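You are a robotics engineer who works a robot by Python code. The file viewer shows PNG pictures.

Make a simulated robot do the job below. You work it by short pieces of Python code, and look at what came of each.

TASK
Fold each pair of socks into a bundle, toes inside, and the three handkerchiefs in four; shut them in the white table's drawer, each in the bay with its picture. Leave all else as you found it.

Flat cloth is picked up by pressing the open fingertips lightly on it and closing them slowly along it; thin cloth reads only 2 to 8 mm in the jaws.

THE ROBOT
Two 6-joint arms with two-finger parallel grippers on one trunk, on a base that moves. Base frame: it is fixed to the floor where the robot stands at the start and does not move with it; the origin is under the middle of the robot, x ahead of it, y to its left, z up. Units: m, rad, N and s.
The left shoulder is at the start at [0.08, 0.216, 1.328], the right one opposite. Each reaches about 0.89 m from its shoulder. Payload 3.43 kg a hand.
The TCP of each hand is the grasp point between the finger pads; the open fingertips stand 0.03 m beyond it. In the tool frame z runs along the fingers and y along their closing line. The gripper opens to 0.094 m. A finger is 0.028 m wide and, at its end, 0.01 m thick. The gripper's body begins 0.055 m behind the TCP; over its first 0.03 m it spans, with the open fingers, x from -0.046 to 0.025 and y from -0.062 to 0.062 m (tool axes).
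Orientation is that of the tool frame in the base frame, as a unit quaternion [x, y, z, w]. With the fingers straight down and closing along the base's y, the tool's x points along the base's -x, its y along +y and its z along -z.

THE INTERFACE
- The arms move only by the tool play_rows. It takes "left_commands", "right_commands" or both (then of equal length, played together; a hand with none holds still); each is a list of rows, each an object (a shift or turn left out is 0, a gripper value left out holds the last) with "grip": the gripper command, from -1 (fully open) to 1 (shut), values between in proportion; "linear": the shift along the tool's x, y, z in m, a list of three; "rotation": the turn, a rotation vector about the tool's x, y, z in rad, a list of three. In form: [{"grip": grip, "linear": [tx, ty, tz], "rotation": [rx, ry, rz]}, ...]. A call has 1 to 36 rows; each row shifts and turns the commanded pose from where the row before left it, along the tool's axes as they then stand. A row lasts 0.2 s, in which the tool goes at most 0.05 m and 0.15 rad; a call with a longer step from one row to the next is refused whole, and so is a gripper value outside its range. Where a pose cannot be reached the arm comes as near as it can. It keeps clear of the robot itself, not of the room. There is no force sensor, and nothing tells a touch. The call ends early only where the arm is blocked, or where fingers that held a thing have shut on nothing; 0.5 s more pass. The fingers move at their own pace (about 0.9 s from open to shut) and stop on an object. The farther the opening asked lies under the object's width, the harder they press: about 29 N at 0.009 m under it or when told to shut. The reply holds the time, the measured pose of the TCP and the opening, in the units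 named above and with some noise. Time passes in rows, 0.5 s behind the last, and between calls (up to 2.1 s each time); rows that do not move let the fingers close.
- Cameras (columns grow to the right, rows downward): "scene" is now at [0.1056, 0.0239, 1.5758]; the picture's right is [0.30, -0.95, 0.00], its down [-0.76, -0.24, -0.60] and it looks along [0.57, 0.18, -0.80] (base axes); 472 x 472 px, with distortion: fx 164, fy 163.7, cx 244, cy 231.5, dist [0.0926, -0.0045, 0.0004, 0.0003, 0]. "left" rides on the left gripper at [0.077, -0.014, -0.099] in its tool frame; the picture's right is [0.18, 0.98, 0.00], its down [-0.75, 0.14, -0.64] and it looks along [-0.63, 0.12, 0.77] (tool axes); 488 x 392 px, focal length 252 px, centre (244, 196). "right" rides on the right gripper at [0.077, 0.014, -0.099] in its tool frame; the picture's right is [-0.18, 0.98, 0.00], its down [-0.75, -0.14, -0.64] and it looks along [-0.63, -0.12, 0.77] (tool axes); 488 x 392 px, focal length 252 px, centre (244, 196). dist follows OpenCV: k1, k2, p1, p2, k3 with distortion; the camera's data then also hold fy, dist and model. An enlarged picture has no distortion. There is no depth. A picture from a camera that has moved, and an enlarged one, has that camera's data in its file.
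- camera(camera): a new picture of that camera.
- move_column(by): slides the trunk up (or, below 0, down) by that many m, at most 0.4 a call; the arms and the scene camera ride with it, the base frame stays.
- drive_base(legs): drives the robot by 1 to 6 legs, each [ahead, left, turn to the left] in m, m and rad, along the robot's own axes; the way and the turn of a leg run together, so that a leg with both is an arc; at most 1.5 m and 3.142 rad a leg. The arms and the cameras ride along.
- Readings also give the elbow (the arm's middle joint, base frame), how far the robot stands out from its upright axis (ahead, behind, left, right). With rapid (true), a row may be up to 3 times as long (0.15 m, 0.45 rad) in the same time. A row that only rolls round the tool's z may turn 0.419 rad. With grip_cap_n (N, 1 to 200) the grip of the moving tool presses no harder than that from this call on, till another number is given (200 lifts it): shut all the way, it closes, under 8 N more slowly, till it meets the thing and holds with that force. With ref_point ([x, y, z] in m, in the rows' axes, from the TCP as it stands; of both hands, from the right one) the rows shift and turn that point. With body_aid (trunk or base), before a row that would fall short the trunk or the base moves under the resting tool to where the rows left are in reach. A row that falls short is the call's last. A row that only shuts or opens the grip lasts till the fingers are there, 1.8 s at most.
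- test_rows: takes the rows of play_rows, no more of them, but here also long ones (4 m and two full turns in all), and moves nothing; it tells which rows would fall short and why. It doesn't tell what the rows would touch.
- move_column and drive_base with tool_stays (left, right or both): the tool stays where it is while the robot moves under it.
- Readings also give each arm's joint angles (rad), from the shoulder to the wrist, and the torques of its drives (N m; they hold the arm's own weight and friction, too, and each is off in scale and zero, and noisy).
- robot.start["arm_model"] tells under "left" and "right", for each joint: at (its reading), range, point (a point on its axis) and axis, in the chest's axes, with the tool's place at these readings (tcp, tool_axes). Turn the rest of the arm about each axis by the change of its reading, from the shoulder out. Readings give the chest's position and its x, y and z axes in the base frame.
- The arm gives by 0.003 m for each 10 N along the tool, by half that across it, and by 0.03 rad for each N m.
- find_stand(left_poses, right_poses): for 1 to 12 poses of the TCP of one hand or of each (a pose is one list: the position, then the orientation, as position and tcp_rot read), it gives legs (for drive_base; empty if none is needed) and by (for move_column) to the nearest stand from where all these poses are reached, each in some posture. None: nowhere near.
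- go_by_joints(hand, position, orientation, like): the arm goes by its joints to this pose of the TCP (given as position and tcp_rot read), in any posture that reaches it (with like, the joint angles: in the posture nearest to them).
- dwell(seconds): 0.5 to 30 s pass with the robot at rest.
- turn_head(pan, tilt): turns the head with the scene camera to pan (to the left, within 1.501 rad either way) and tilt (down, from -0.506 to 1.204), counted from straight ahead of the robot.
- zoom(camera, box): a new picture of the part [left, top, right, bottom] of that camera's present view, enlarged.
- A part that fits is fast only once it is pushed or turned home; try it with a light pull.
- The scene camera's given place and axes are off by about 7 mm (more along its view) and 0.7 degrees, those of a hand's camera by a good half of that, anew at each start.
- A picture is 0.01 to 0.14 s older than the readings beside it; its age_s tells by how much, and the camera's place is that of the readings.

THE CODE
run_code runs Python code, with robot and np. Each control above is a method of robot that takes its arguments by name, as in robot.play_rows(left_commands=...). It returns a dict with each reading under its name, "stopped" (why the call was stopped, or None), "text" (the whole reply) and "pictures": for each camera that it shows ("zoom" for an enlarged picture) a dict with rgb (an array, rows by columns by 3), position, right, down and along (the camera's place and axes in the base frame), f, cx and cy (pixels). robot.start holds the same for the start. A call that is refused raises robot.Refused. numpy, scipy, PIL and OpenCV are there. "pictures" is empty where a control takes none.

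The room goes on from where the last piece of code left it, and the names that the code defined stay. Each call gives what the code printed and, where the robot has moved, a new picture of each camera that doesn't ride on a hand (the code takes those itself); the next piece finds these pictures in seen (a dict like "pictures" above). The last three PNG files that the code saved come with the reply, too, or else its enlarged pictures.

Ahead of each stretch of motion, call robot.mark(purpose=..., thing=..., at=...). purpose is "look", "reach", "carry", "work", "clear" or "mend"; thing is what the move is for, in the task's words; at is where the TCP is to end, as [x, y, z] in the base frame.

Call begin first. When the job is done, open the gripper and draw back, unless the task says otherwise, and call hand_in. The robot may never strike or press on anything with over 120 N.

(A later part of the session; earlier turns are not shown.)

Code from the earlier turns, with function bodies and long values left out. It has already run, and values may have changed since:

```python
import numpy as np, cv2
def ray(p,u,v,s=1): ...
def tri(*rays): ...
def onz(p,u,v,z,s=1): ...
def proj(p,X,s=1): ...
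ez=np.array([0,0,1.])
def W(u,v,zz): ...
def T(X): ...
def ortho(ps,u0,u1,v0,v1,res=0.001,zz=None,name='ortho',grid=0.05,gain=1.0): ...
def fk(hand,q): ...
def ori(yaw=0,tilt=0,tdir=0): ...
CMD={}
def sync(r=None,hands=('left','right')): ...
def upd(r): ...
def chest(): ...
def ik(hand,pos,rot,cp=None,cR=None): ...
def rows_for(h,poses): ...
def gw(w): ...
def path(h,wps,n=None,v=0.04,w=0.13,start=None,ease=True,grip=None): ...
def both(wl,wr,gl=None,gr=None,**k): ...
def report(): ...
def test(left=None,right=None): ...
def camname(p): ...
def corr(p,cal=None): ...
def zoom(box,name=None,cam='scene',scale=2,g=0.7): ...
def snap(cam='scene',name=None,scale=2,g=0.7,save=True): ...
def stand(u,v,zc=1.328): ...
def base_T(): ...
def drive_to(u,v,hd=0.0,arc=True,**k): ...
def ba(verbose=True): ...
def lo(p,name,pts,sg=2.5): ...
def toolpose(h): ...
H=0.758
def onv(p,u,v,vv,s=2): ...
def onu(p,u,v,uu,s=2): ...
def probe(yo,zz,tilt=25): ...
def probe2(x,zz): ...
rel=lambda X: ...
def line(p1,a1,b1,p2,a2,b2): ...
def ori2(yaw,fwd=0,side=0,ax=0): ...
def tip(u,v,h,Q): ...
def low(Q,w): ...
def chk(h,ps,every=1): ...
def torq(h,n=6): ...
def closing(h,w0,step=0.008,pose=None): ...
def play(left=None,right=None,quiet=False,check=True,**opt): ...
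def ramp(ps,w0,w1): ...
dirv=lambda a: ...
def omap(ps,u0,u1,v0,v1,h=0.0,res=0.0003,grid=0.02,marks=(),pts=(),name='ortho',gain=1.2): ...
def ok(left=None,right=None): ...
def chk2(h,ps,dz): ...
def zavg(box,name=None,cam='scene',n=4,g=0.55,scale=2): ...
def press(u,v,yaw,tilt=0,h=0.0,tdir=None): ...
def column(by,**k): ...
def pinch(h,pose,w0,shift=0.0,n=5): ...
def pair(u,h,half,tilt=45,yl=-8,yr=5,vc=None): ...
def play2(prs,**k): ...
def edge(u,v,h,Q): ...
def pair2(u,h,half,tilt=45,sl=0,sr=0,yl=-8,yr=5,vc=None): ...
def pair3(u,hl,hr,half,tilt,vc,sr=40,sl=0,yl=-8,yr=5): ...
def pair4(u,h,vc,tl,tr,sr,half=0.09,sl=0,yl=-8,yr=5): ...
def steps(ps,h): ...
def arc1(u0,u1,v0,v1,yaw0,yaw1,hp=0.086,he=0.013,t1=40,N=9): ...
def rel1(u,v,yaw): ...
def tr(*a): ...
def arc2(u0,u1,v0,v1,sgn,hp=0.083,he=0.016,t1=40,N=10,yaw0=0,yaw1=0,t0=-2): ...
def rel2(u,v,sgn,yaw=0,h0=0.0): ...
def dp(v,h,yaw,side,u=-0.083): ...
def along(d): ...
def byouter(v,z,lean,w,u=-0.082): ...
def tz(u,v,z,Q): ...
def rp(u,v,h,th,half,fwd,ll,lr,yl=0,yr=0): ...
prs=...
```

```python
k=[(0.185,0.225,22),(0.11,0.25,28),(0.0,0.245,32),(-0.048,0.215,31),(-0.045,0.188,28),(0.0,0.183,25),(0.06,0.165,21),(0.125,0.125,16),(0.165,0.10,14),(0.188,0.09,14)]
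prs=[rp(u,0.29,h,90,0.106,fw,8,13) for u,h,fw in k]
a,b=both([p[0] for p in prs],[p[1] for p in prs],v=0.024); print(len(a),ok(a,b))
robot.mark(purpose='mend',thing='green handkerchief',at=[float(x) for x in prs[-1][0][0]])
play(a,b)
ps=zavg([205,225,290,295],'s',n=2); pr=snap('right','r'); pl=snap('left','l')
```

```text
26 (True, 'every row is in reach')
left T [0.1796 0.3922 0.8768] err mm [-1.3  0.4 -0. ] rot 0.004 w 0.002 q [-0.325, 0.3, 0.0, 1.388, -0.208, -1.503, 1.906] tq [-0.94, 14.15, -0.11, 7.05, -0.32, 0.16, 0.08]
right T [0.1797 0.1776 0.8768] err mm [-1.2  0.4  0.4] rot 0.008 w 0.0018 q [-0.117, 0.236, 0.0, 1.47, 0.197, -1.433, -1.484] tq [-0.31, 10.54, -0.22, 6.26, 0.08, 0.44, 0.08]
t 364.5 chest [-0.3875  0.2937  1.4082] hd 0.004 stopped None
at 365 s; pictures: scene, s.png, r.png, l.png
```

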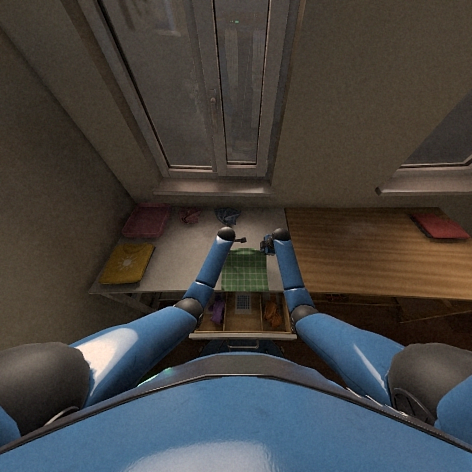

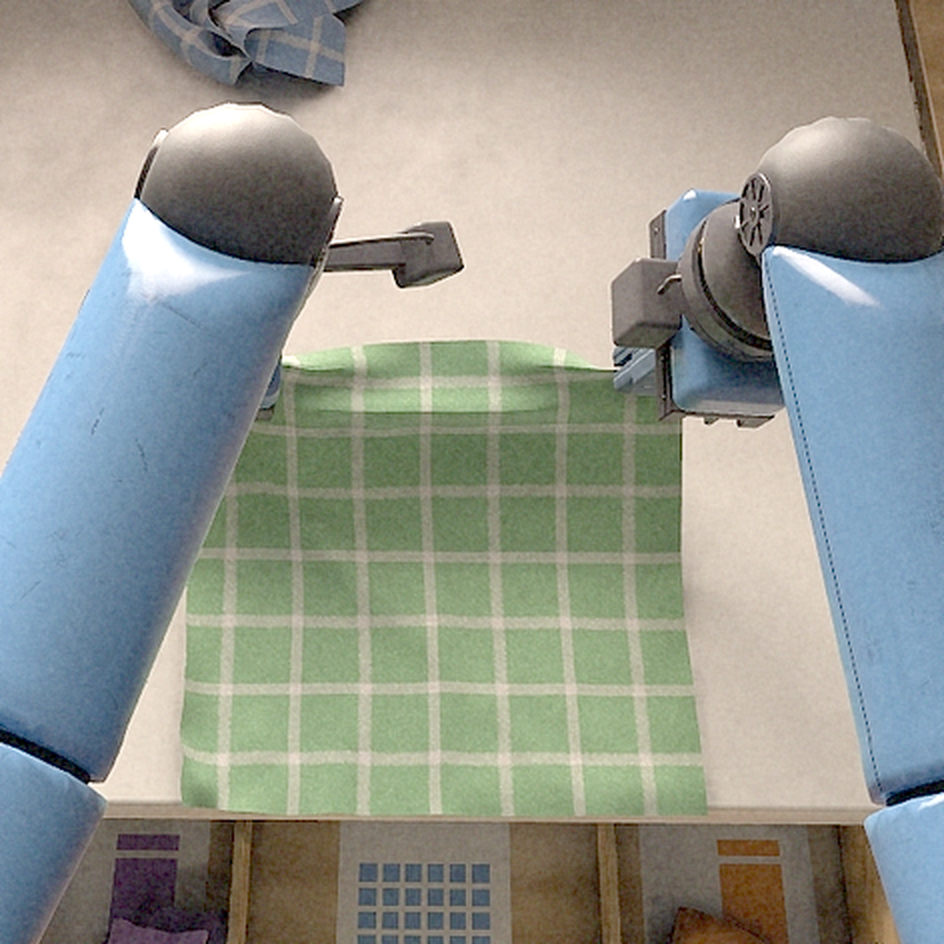

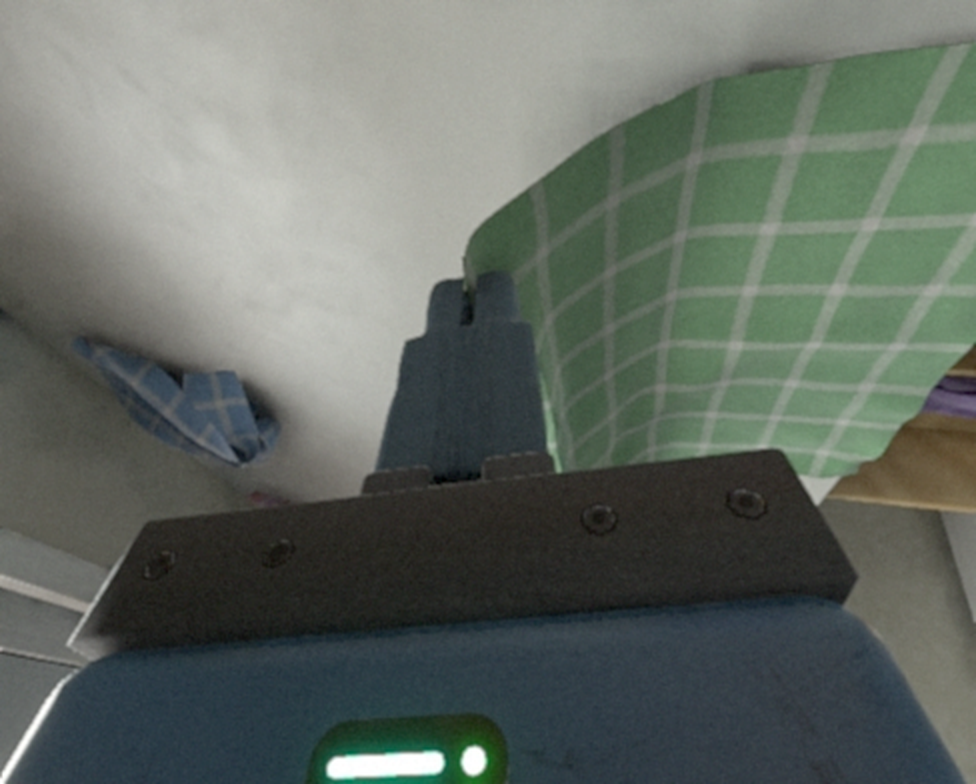

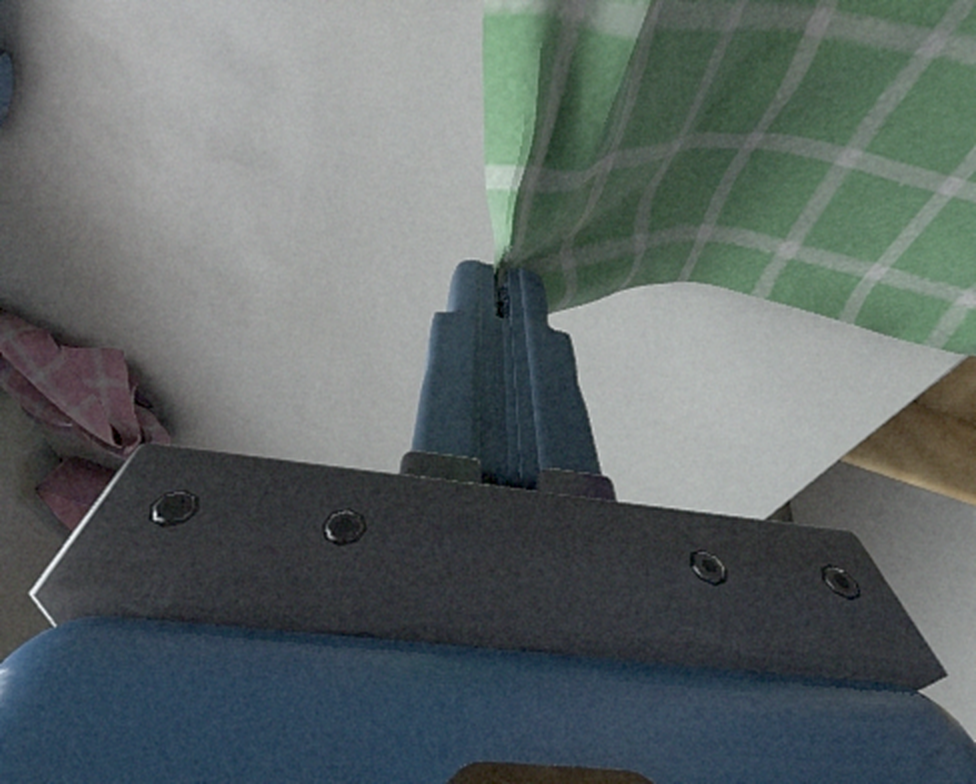

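```python
for nm,xy in dict(NL=(185,806),NR=(707,814),Nm=(435,813),L=(187,623),R=(686,625)).items(): print(nm,T(onz(ps,*xy,H+0.002,2))[:2].round(3))
def foldback(u0,vc,half,ll,lr,uh=None,fl=0.028,th=90):
    uc=u0+0.1265
    k=[(uc+0.035,0.089,13),(uc,0.087,16),(uc-0.038,0.077,21),(uc-0.072,0.055,28),(u0+fl+0.006,0.03,35),(u0+fl,0.014,40)]
    return [rp(u,vc,h,th,half,fw,ll,lr) for u,h,fw in k]
prs=[rp(0.21,0.29,0.09,90,0.106,13,8,13),rp(0.228,0.29,0.09,90,0.106,12,8,13)]
a,b=both([p[0] for p in prs],[p[1] for p in prs],v=0.018)
prs2=foldback(0.037,0.29,0.106,6,10)
n=12
a+=path('left',[p[0] for p in prs2],n=n,start=prs[-1][0]); b+=path('right',[p[1] for p in prs2],n=n,start=prs[-1][1])
print(len(a),ok(a,b))
robot.mark(purpose='work',thing='green handkerchief',at=[float(x) for x in prs2[-1][0][0]])
play(a,b)
ps=zavg([205,230,290,300],'s',n=2); pr=snap('right','r'); pl=snap('left','l')
```

```text
NL [-0.004  0.404]
NR [-0.005  0.154]
Nm [-0.006  0.284]
L [0.088 0.41 ]
R [0.089 0.157]
16 (True, 'every row is in reach')
left T [0.0447 0.3919 0.7941] err mm [-1.2 -0.9 -0.8] rot 0.007 w 0.002 q [-0.562, -0.223, 0.0, 1.604, -0.574, -0.895, 2.424] tq [-0.69, 3.61, -0.11, 6.69, -0.36, 0.26, 0.03]
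right T [0.0447 0.1789 0.794 ] err mm [-1.3  0.1 -0.6] rot 0.005 w 0.0018 q [-0.279, -0.304, 0.0, 1.662, -0.016, -0.639, -1.344] tq [-0.54, 2.25, -0.29, 5.71, -0.16, 1.01, 0.08]
t 368.4 chest [-0.3871  0.2936  1.4082] hd 0.004 stopped None
at 368 s; pictures: scene, s.png, r.png, l.png
```

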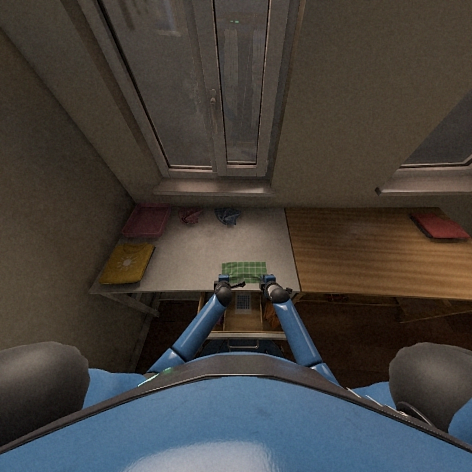

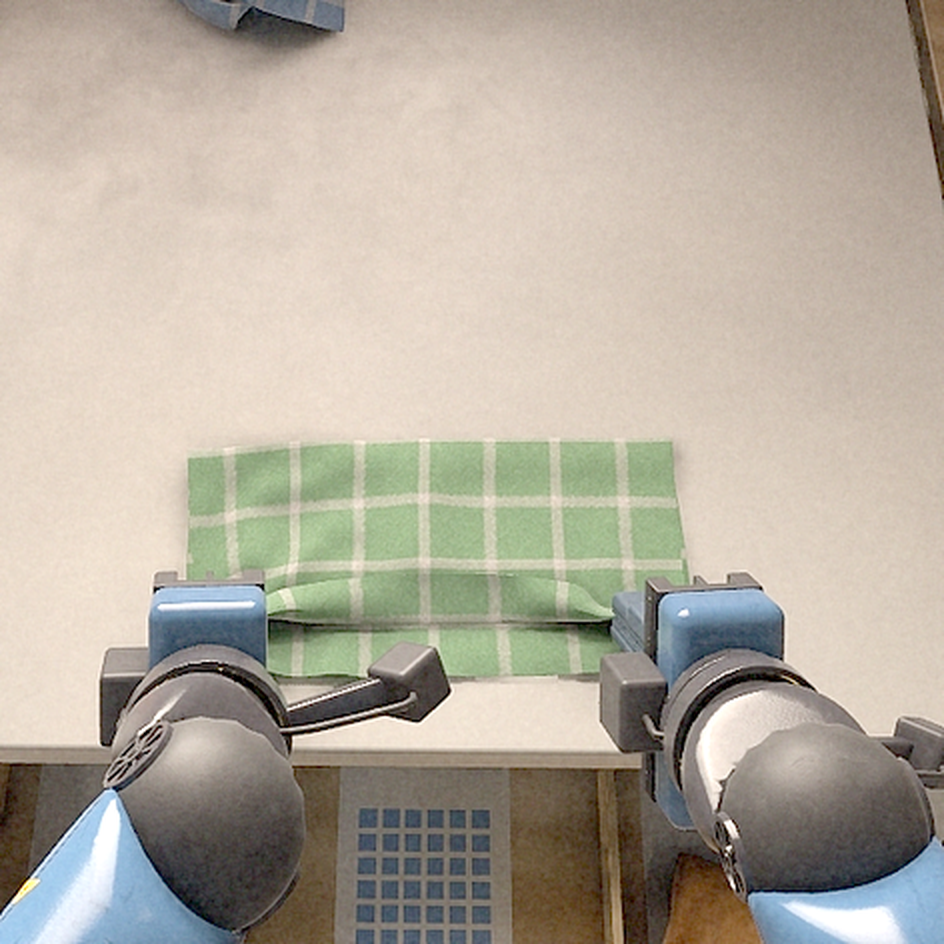

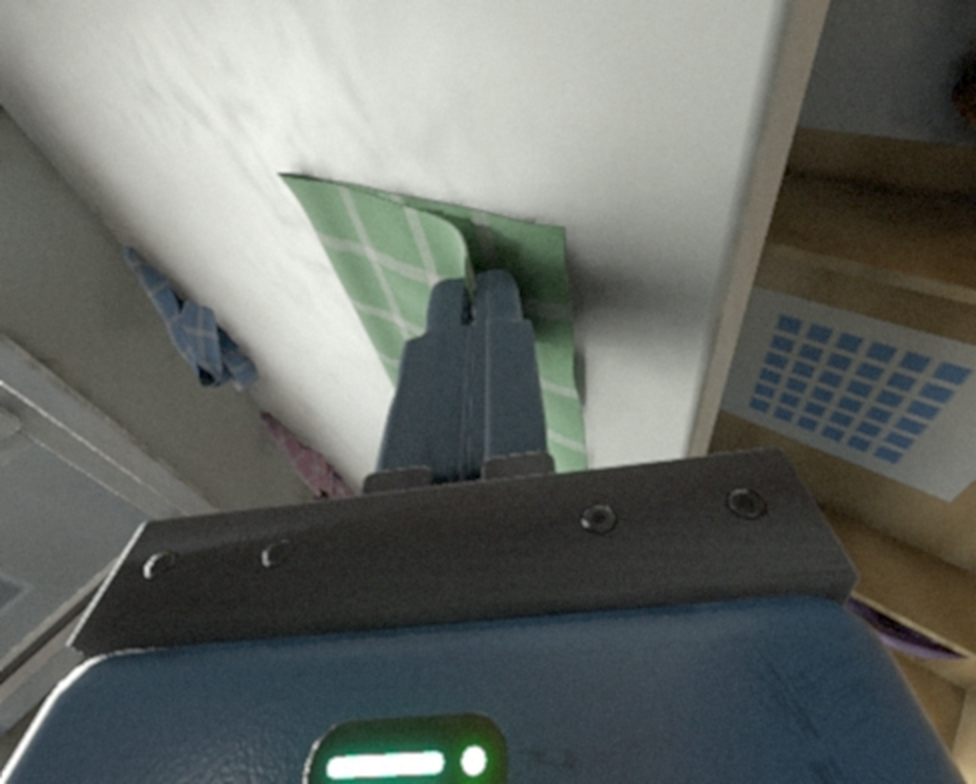

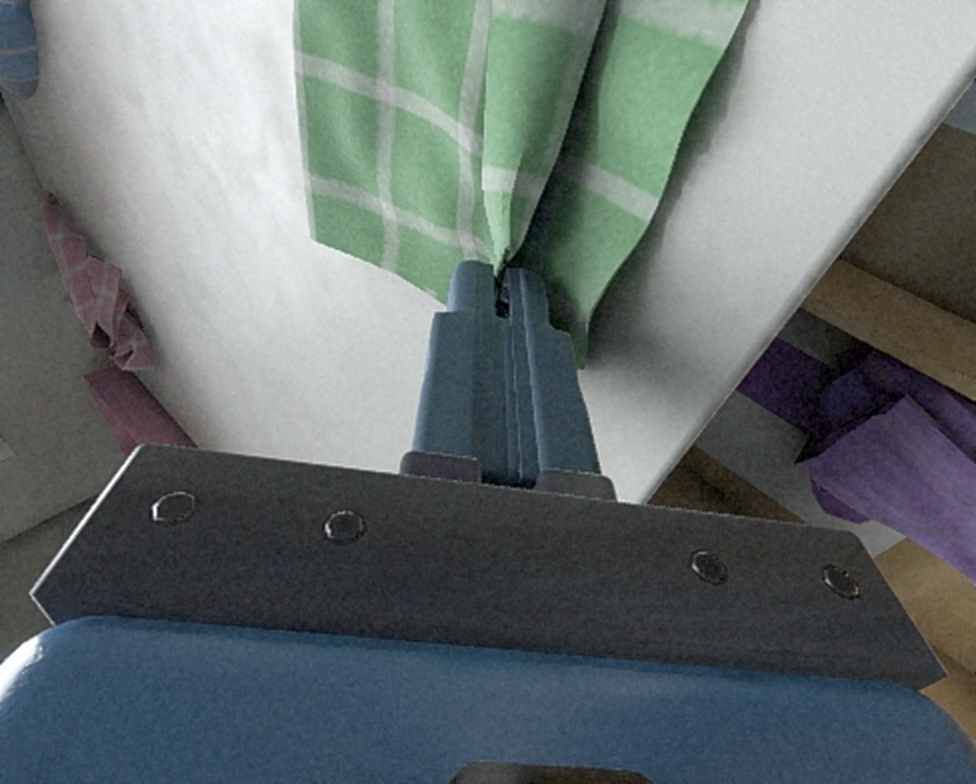

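```python
def rel1b(u,vc,half,ll,lr,dv=0.0):
    s=[(0,0.014,38,None,1),(0,0.017,32,0.03,1),(0,0.016,25,None,0.8),(0.001,0.012,17,None,0.5),(0.001,0.008,9,None,0.25),(-0.012,0.006,4,None,0),(-0.028,0.0055,3,None,0),(-0.042,0.0055,3,None,0),(-0.048,0.018,3,None,0)]
    a=[];b=[]
    for du,h,t,w,k in s:
        L,Rr=rp(u+du,vc+dv,h,90,half,t,ll*k,lr*k); g=None if w is None else gw(w)
        a.append([*L,g]); b.append([*Rr,g])
    return a,b
a,b=rel1b(0.064,0.29,0.106,6,10,dv=-0.005)
a+=path('left',[tip(0.025,0.42,0.045,ori(76,4,0)),tip(0.05,0.47,0.065,ori(45,4,0))],n=7,start=a[-1][:2])
b+=path('right',[tip(0.025,0.155,0.045,ori(78,4,0)),tip(0.05,0.11,0.065,ori(45,4,0))],n=7,start=b[-1][:2])
print(steps(a,'left'),steps(b,'right'),ok(a,b))
robot.mark(purpose='clear',thing='green handkerchief',at=[float(x) for x in b[-1][0]])
play(a,b)
ps=zavg([205,240,290,305],'s',n=3); pr=snap('right','r'); pl=snap('left','l')
```

```text
(np.float64(0.021881623184592972), 0.14311139478405696) (np.float64(0.022258622542760863), 0.14910605617520273) (True, 'every row is in reach')
left T [0.0473 0.4697 0.8524] err mm [-0.6 -0.3 -0.5] rot 0.004 w 0.03 q [-0.12, -0.035, 0.0, 1.761, -0.007, -1.658, 0.899] tq [-1.26, 7.51, -0.06, 6.7, -0.12, 0.1, 0.09]
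right T [0.0475 0.1105 0.8532] err mm [-0.4  0.5  0.3] rot 0.004 w 0.0298 q [-0.093, -0.042, 0.0, 1.77, -0.01, -1.66, -0.691] tq [-0.18, 6.14, 0.07, 5.56, -0.15, 0.27, -0.05]
t 372.1 chest [-0.3871  0.2937  1.4082] hd 0.004 stopped None
at 372 s; pictures: scene, s.png, r.png, l.png
```

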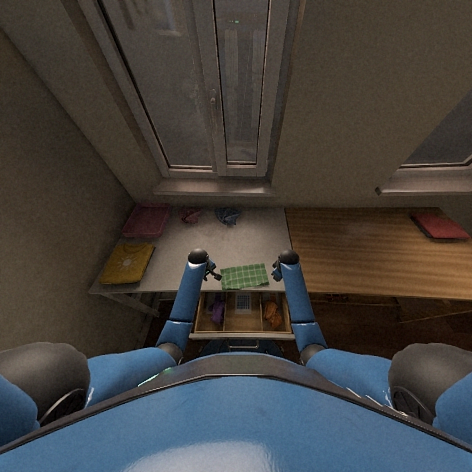

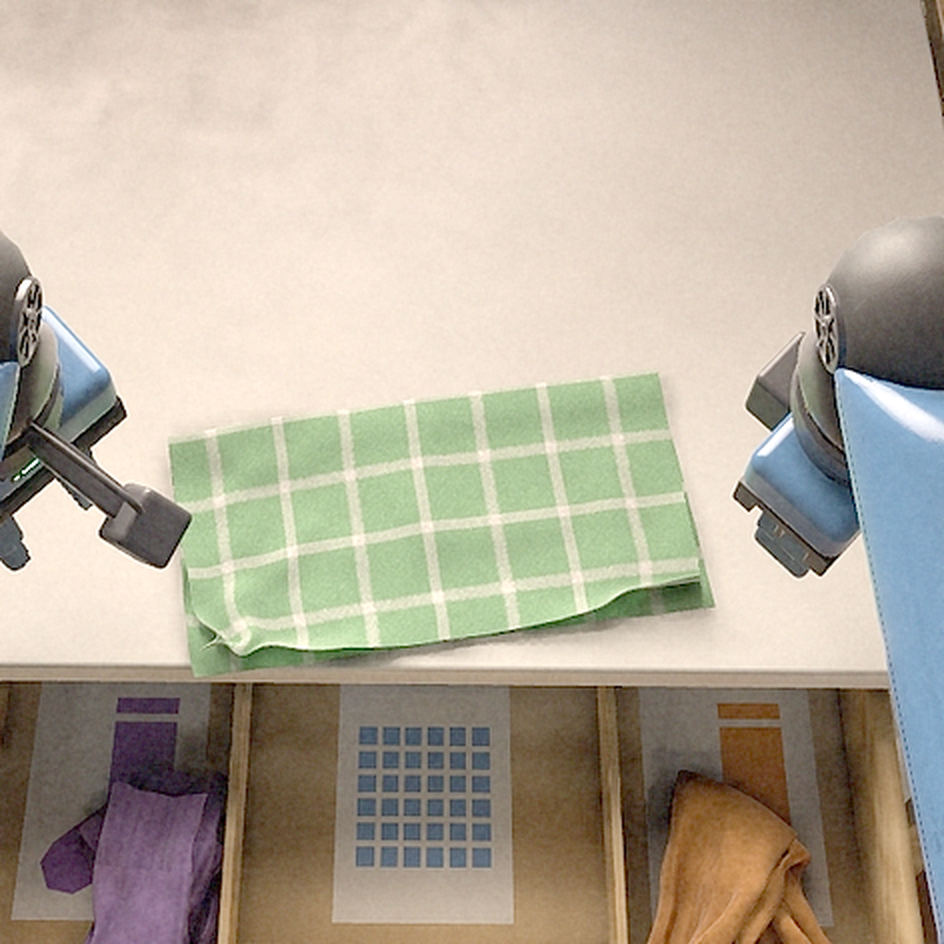

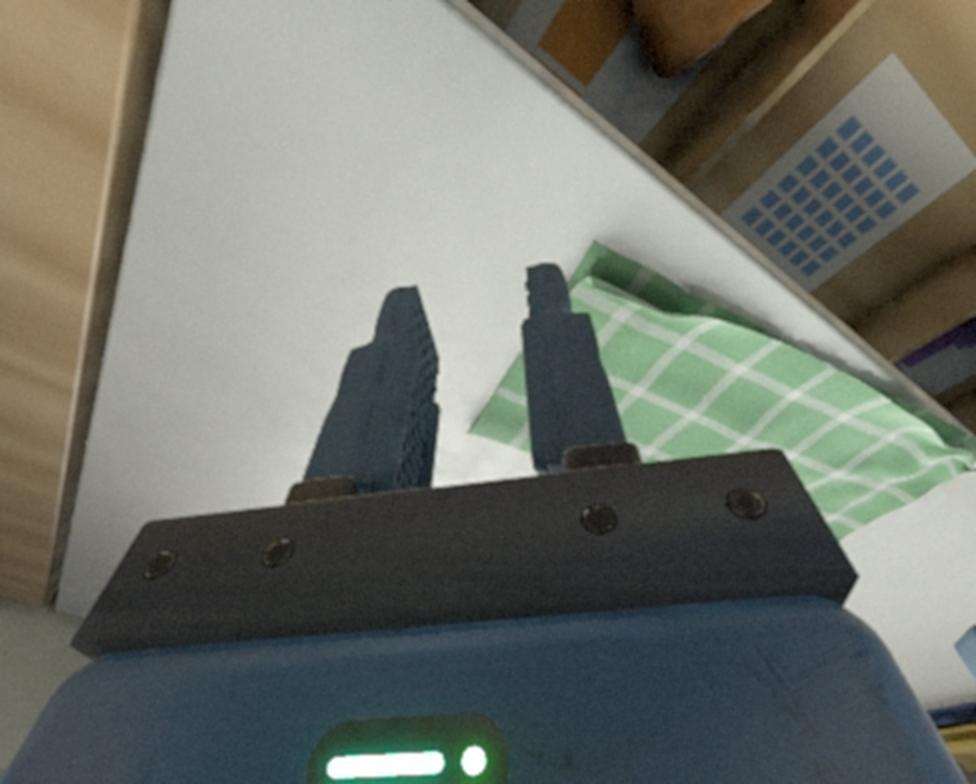

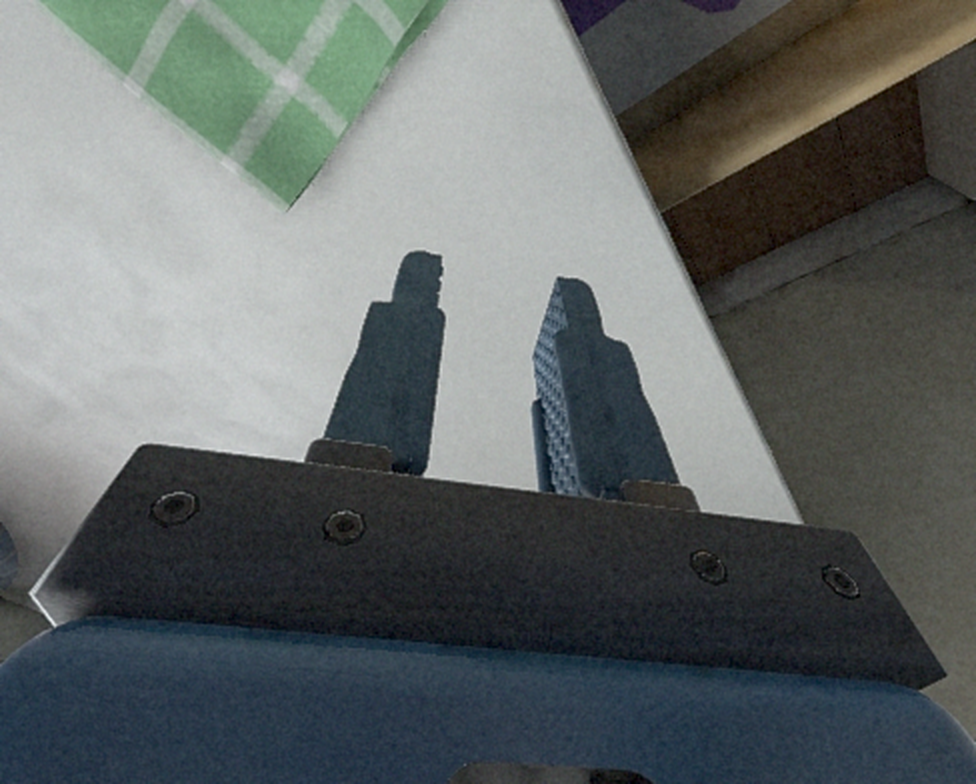

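```python
z1=zavg([216,276,234,294],'s1',n=5)
z2=zavg([255,270,273,288],'s2',n=5)
for nm,xy in dict(FL=(170,441),FR=(659,373),NL=(194,678),NR=(715,606),Lm=(184,555),Rm=(686,492),Cf=(409,402),Cn=(446,645)).items():
    print(nm,T(onz(ps,*xy,H+0.002,2))[:2].round(3))
print('top NR',tr((ps,700,581),(pr,583,276)),'top NL',tr((ps,203,645),(pr,968,466)))
f=omap([ps],-0.03,0.2,0.12,0.44,h=0.002,res=0.00035)
```

```text
FL [0.112 0.421]
FR [0.153 0.167]
NL [-0.008  0.399]
NR [0.029 0.148]
Lm [0.052 0.409]
Rm [0.087 0.158]
Cf [0.135 0.299]
Cn [0.009 0.279]
top NR (array([0.042, 0.154, 0.761]), 0.0009) top NL (array([0.006, 0.395, 0.767]), 0.0001)
at 372 s; pictures: s1.png, s2.png, ortho.png
```

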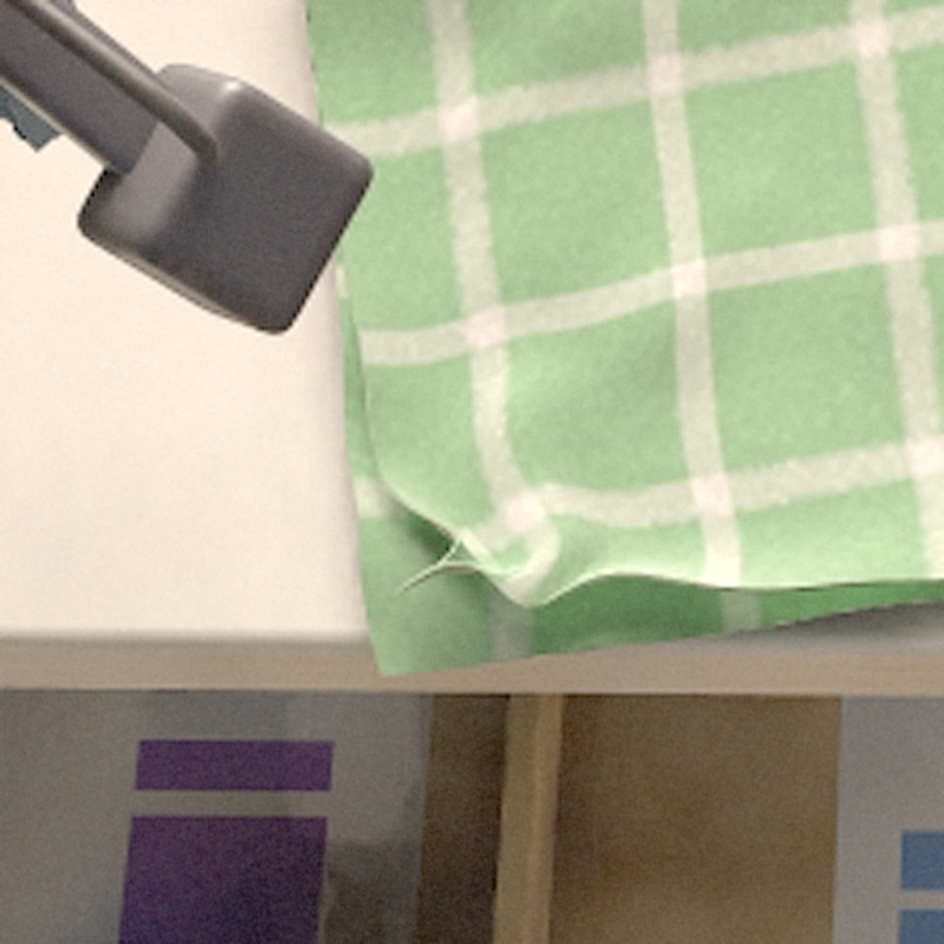

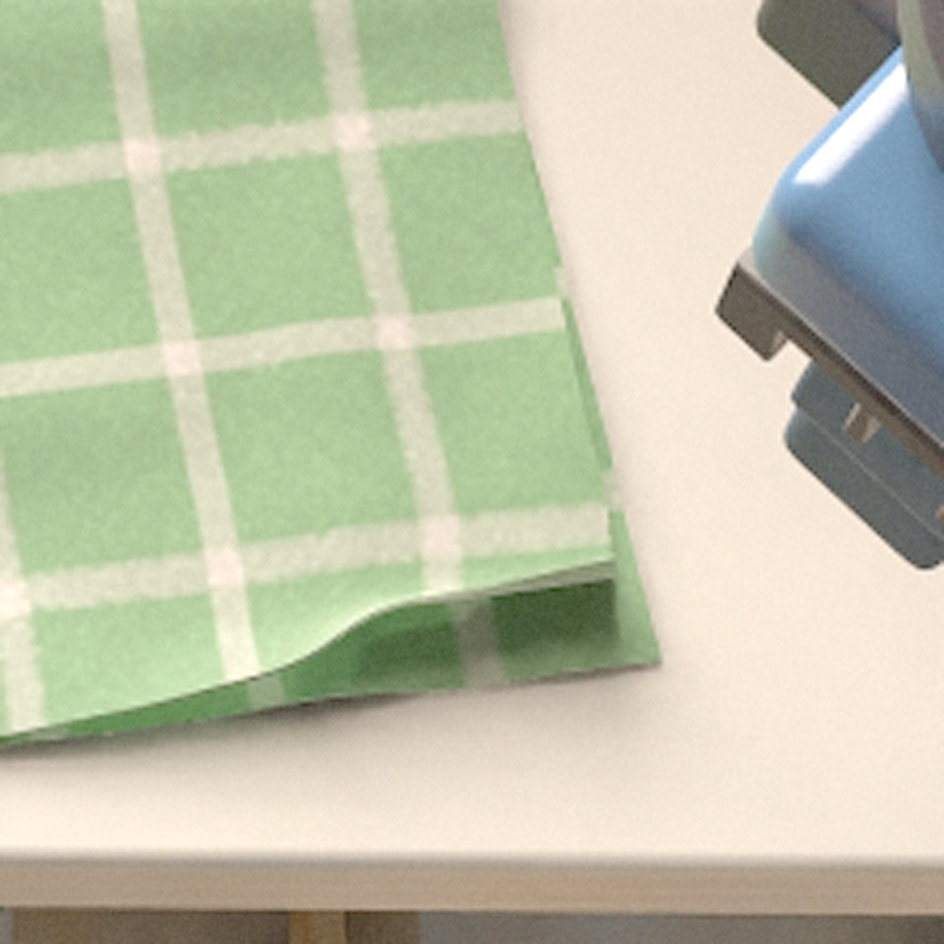

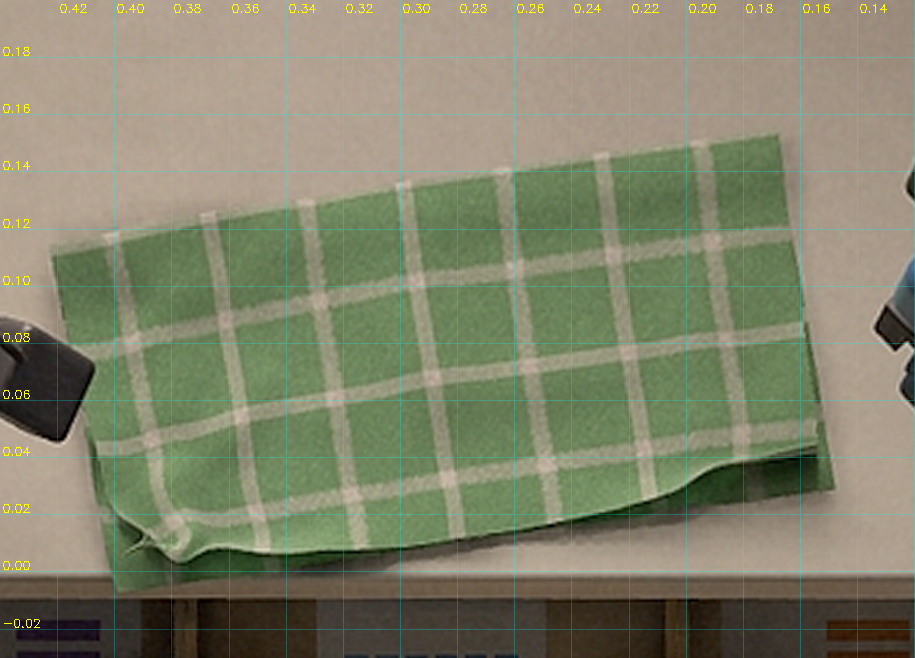

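```python
sync()
Q=ori(9)
wl=[tip(0.045,0.385,0.04,ori(20)),tip(0.04,0.374,0.018,Q),tip(0.036,0.375,0.008,Q),tip(0.011,0.387,0.0075,Q)]
wr=[tip(0.068,0.16,0.04,ori(20)),tip(0.07,0.172,0.018,Q),tip(0.067,0.172,0.008,Q),tip(0.04,0.168,0.0075,Q)]
a,b=both(wl,wr,gl=gw(0.013),gr=gw(0.013),v=0.018)
a+=[[*tip(0.011,0.387,0.002,Q),None]]*5; b+=[[*tip(0.04,0.168,0.002,Q),None]]*5
a+=[[*tip(0.011,0.387,0.015,Q),None]]; b+=[[*tip(0.04,0.168,0.015,Q),None]]
robot.mark(purpose='work',thing='green handkerchief',at=[float(x) for x in b[-2][0]])
n0=len(a)
a+=path('left',[tip(0.02,0.42,0.06,ori(9,3,0)),tip(0.09,0.56,0.11,ori(0,18,0))],n=8,start=a[-1][:2],grip=gw(0.036))
Qp=ori(9,2,-81)
b+=path('right',[tip(0.045,0.19,0.055,Q),tip(0.052,0.30,0.06,Qp)],n=8,start=b[-1][:2],grip=gw(0.036))
print(len(a),steps(a,'left'),steps(b,'right'),ok(a,b))
play(a,b)
ps=zavg([205,240,290,305],'s',n=3); pr=snap('right','r')
```

```text
24 (np.float64(0.034955588938961585), 0.12305255336928615) (np.float64(0.027420399234119753), 0.10084467710696084) (True, 'every row is in reach')
left T [0.0805 0.5604 0.8964] err mm [-0.2  0.4 -0.1] rot 0.002 w 0.036 q [0.15, -0.066, 0.0, 1.902, 0.047, -1.524, -0.148] tq [-1.22, 7.12, -0.11, 7.11, -0.08, 0.36, 0.09]
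right T [0.0517 0.3008 0.8477] err mm [-0.1 -0.2 -0.3] rot 0.006 w 0.0358 q [-0.565, 0.188, 0.0, 1.478, -0.028, -1.677, 0.41] tq [0.14, 9.44, -0.28, 5.71, 0.09, 0.13, 0.0]
t 377.4 chest [-0.3871  0.2933  1.4082] hd 0.004 stopped None
at 377 s; pictures: scene, s.png, r.png
```

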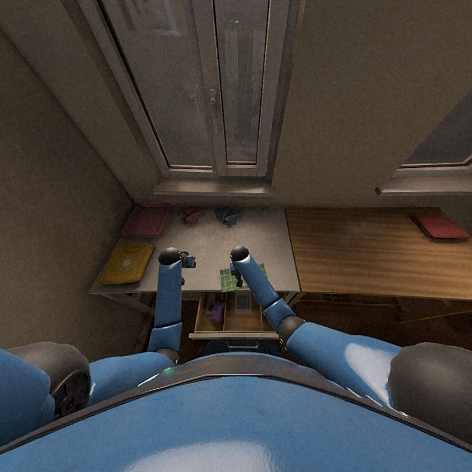

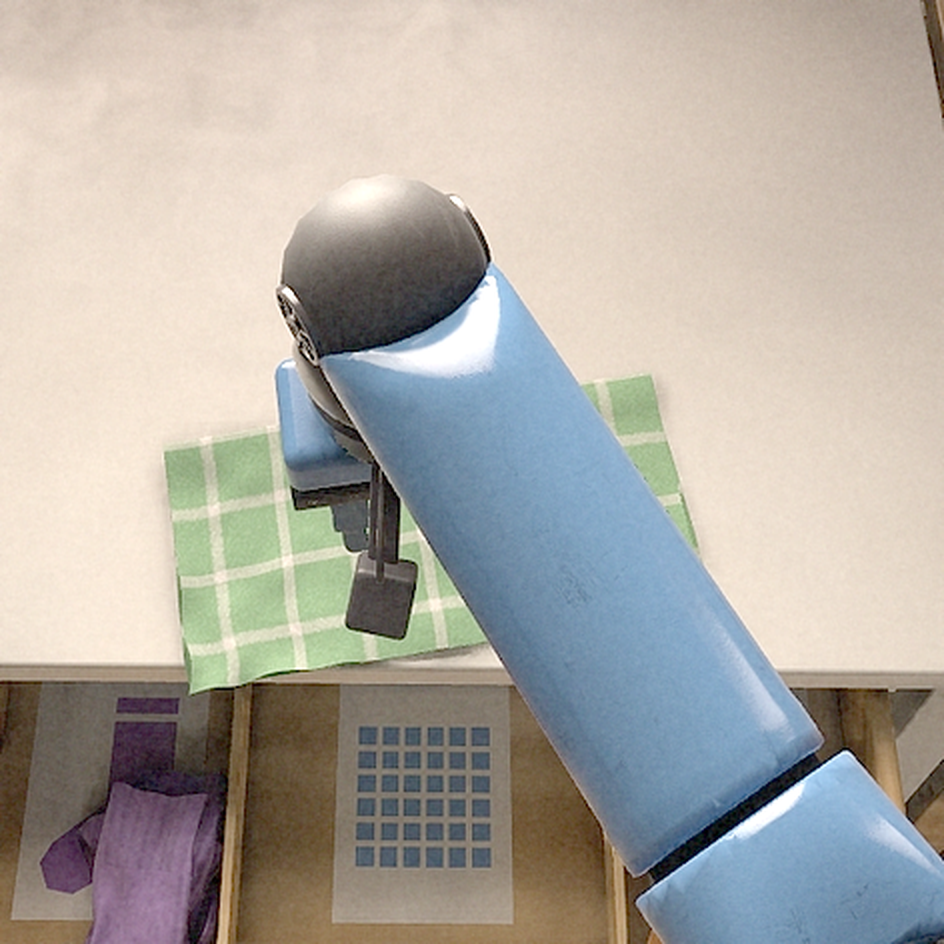

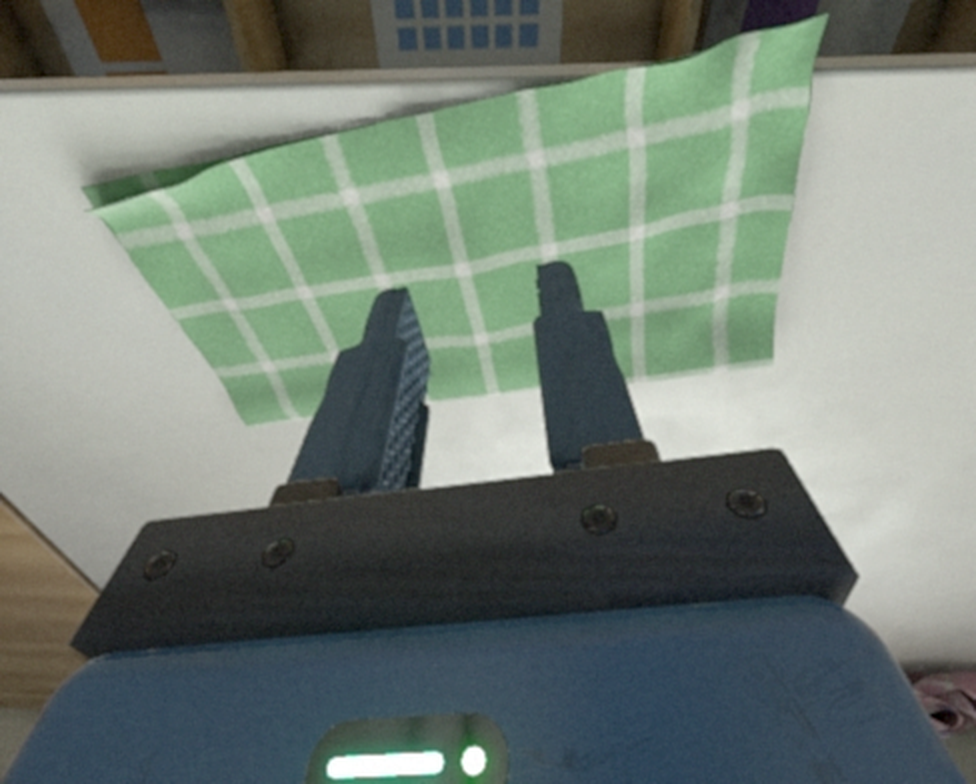

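```python
C={nm:T(onz(pr,*xy,H+0.002,2))[:2] for nm,xy in dict(NL=(827,14),FL=(773,359),NR=(83,187),FR=(246,425),Lm=(792,203)).items()}
print({k:v.round(3) for k,v in C.items()})
def fold2_plan(m0,m1,yaw,w0=0.036,slide=0.013,fl=0.029):
    """m0: middle of the edge to take, m1: middle of the edge to land on"""
    d=(m1-m0)/np.linalg.norm(m1-m0); az=np.degrees(np.arctan2(d[1],d[0]))
    c0=m0+d*(w0/2-0.004); c1=m1-d*(slide+fl)
    P=tip(*c0,0.001,ori(yaw,2,az))
    A=[]
    N=10
    for i in range(1,N+1):
        f=i/N; a=np.pi*f; c=(c0+c1)/2+(c0-c1)/2*np.cos(a); h=0.003+0.013*f+0.075*max(np.sin(a),0)**0.95
        A.append(tip(*c,h,ori(yaw,-2+42*f**1.2,az+180)))
    return P,A,c0,c1,d,az
m0=(C['NL']+C['FL'])/2; m1=(C['NR']+C['FR'])/2
P,A,c0,c1,d,az=fold2_plan(m0,m1,10); print(m0,m1,az)
sync()
p1=path('right',[tip(*(c0+0.015*d),0.04,P[1]),tip(*c0,0.018,P[1]),tip(*c0,0.006,P[1])],v=0.03)+[[*P,None]]+pinch('right',P,0.036,0,3)
p2=path('right',A,v=0.024,start=P)
print(ok(None,p1+p2)); chk('right',p2,4)
robot.mark(purpose='reach',thing='green handkerchief',at=[float(x) for x in P[0]])
r=play(None,p1)
if r['right_width']>0.004:
    robot.mark(purpose='work',thing='green handkerchief',at=[float(x) for x in A[-1][0]])
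    play(None,p2)
ps=zavg([215,245,280,305],'s',n=2); pr=snap('right','r')
```

```text
{'NL': array([-0.016,  0.402]), 'FL': array([0.11 , 0.428]), 'NR': array([0.029, 0.151]), 'FR': array([0.151, 0.171]), 'Lm': array([0.039, 0.411])}
[0.0468 0.4148] [0.0902 0.1609] -80.28580178140673
(True, 'every row is in reach')
0 [0.049 0.401 0.801] [-0.74  0.39  1.04  0.01 -1.44 -0.57] 0.628 el [-0.18  0.19  1.09]
4 [0.06  0.34  0.863] [-0.54  0.22  1.47 -0.16 -1.63 -0.39] 0.554 el [-0.21  0.14  1.06]
8 [0.075 0.251 0.866] [-0.23  0.14  1.56 -0.39 -1.66 -0.11] 0.537 el [-0.22  0.1   1.05]
12 [0.086 0.185 0.809] [ 0.04  0.2   1.21 -0.64 -1.57  0.27] 0.602 el [-0.2   0.07  1.06]
13 [0.086 0.183 0.797] [ 0.06  0.22  1.12 -0.68 -1.54  0.33] 0.616 el [-0.19  0.07  1.06]
left T [0.0799 0.5603 0.8962] err mm [-0.7 -0.1 -0.2] rot 0.000 w 0.036 q [0.148, -0.068, 0.0, 1.902, 0.045, -1.522, -0.147] tq [-0.82, 7.55, -0.12, 6.89, 0.0, 0.31, 0.06]
right T [0.0495 0.4032 0.7913] err mm [0.6 1.1 2.3] rot 0.004 w 0.0062 q [-0.749, 0.415, 0.0, 0.969, -0.031, -1.4, 0.583] tq [0.29, 9.87, -0.17, 3.22, -0.26, 0.05, 0.04]
t 385.6 chest [-0.3875  0.2938  1.4082] hd 0.004 stopped None
left T [0.0804 0.5603 0.896 ] err mm [-0.2 -0.2 -0.4] rot 0.002 w 0.036 q [0.148, -0.068, 0.0, 1.902, 0.045, -1.522, -0.147] tq [-0.85, 7.77, -0.08, 6.67, -0.01, 0.31, 0.05]
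right T [0.0874 0.1836 0.798 ] err mm [1.  0.3 1. ] rot 0.012 w 0.0022 q [0.059, 0.216, 0.0, 1.134, 0.668, -1.538, -0.325] tq [0.48, 9.31, 0.05, 4.49, 0.88, -0.19, 0.01]
t 388.9 chest [-0.3867  0.2938  1.4082] hd 0.004 stopped None
at 389 s; pictures: scene, s.png, r.png
```

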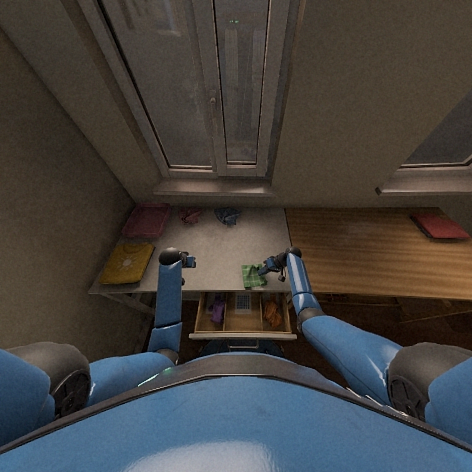

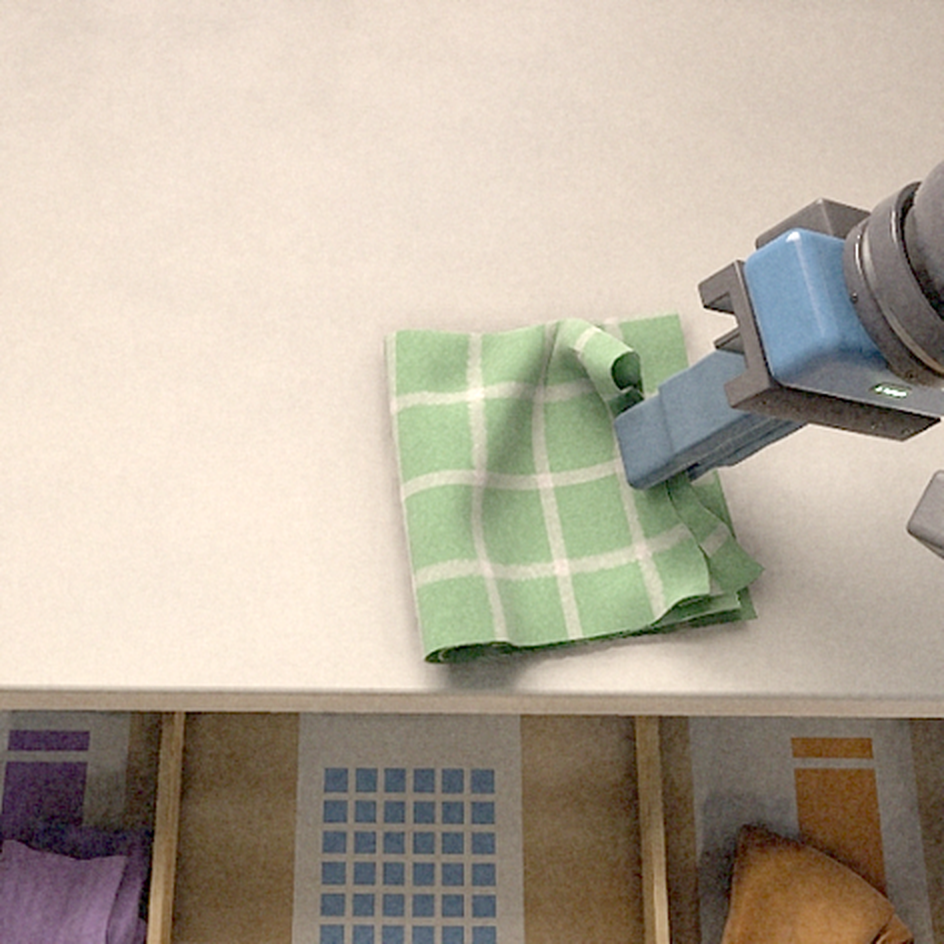

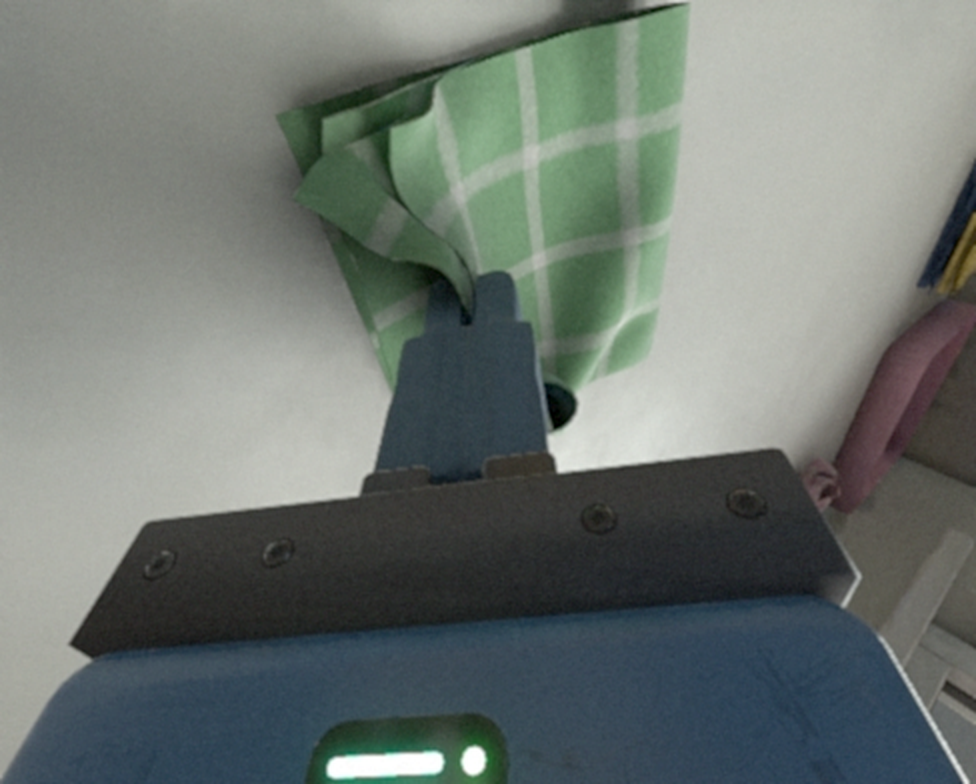

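```python
def rel2g(c,d,yaw,h0=0.0,hs=0.009):
    az=np.degrees(np.arctan2(d[1],d[0]))
    s=[(0,0.019,33,0.034),(0,0.019,26,None),(-0.002,0.016,18,None),(-0.003,0.012,10,None),(0.008,hs+0.0005,5,None),(0.025,hs,3,None),(0.042,hs,3,None),(0.05,0.022,3,None)]
    return [[*tip(*(c+dv*d),h+h0,ori(yaw,t,az+180)),None if w is None else gw(w)] for dv,h,t,w in s]
p1=rel2g(c1,d,10)
p1+=path('right',[tip(*(c1+0.066*d),0.045,ori(10,3,az+180))],n=2,start=p1[-1][:2])
robot.mark(purpose='clear',thing='green handkerchief',at=[float(x) for x in p1[-1][0]])
play(None,p1)
ps=zavg([232,255,277,300],'s',n=4); pr=snap('right','r')
```

```text
left T [0.0802 0.5602 0.896 ] err mm [-0.3 -0.2 -0.4] rot 0.002 w 0.036 q [0.15, -0.068, 0.0, 1.902, 0.045, -1.522, -0.147] tq [-0.83, 7.55, -0.02, 6.96, -0.03, 0.28, 0.07]
right T [0.0946 0.1354 0.8348] err mm [ 0.1 -0.3  1.8] rot 0.008 w 0.0342 q [-0.112, 0.133, 0.0, 1.51, 0.051, -1.639, -0.059] tq [-0.23, 9.24, -0.11, 5.22, -0.07, 0.11, 0.04]
t 391.3 chest [-0.3869  0.2936  1.4082] hd 0.004 stopped None
at 391 s; pictures: scene, s.png, r.png
```

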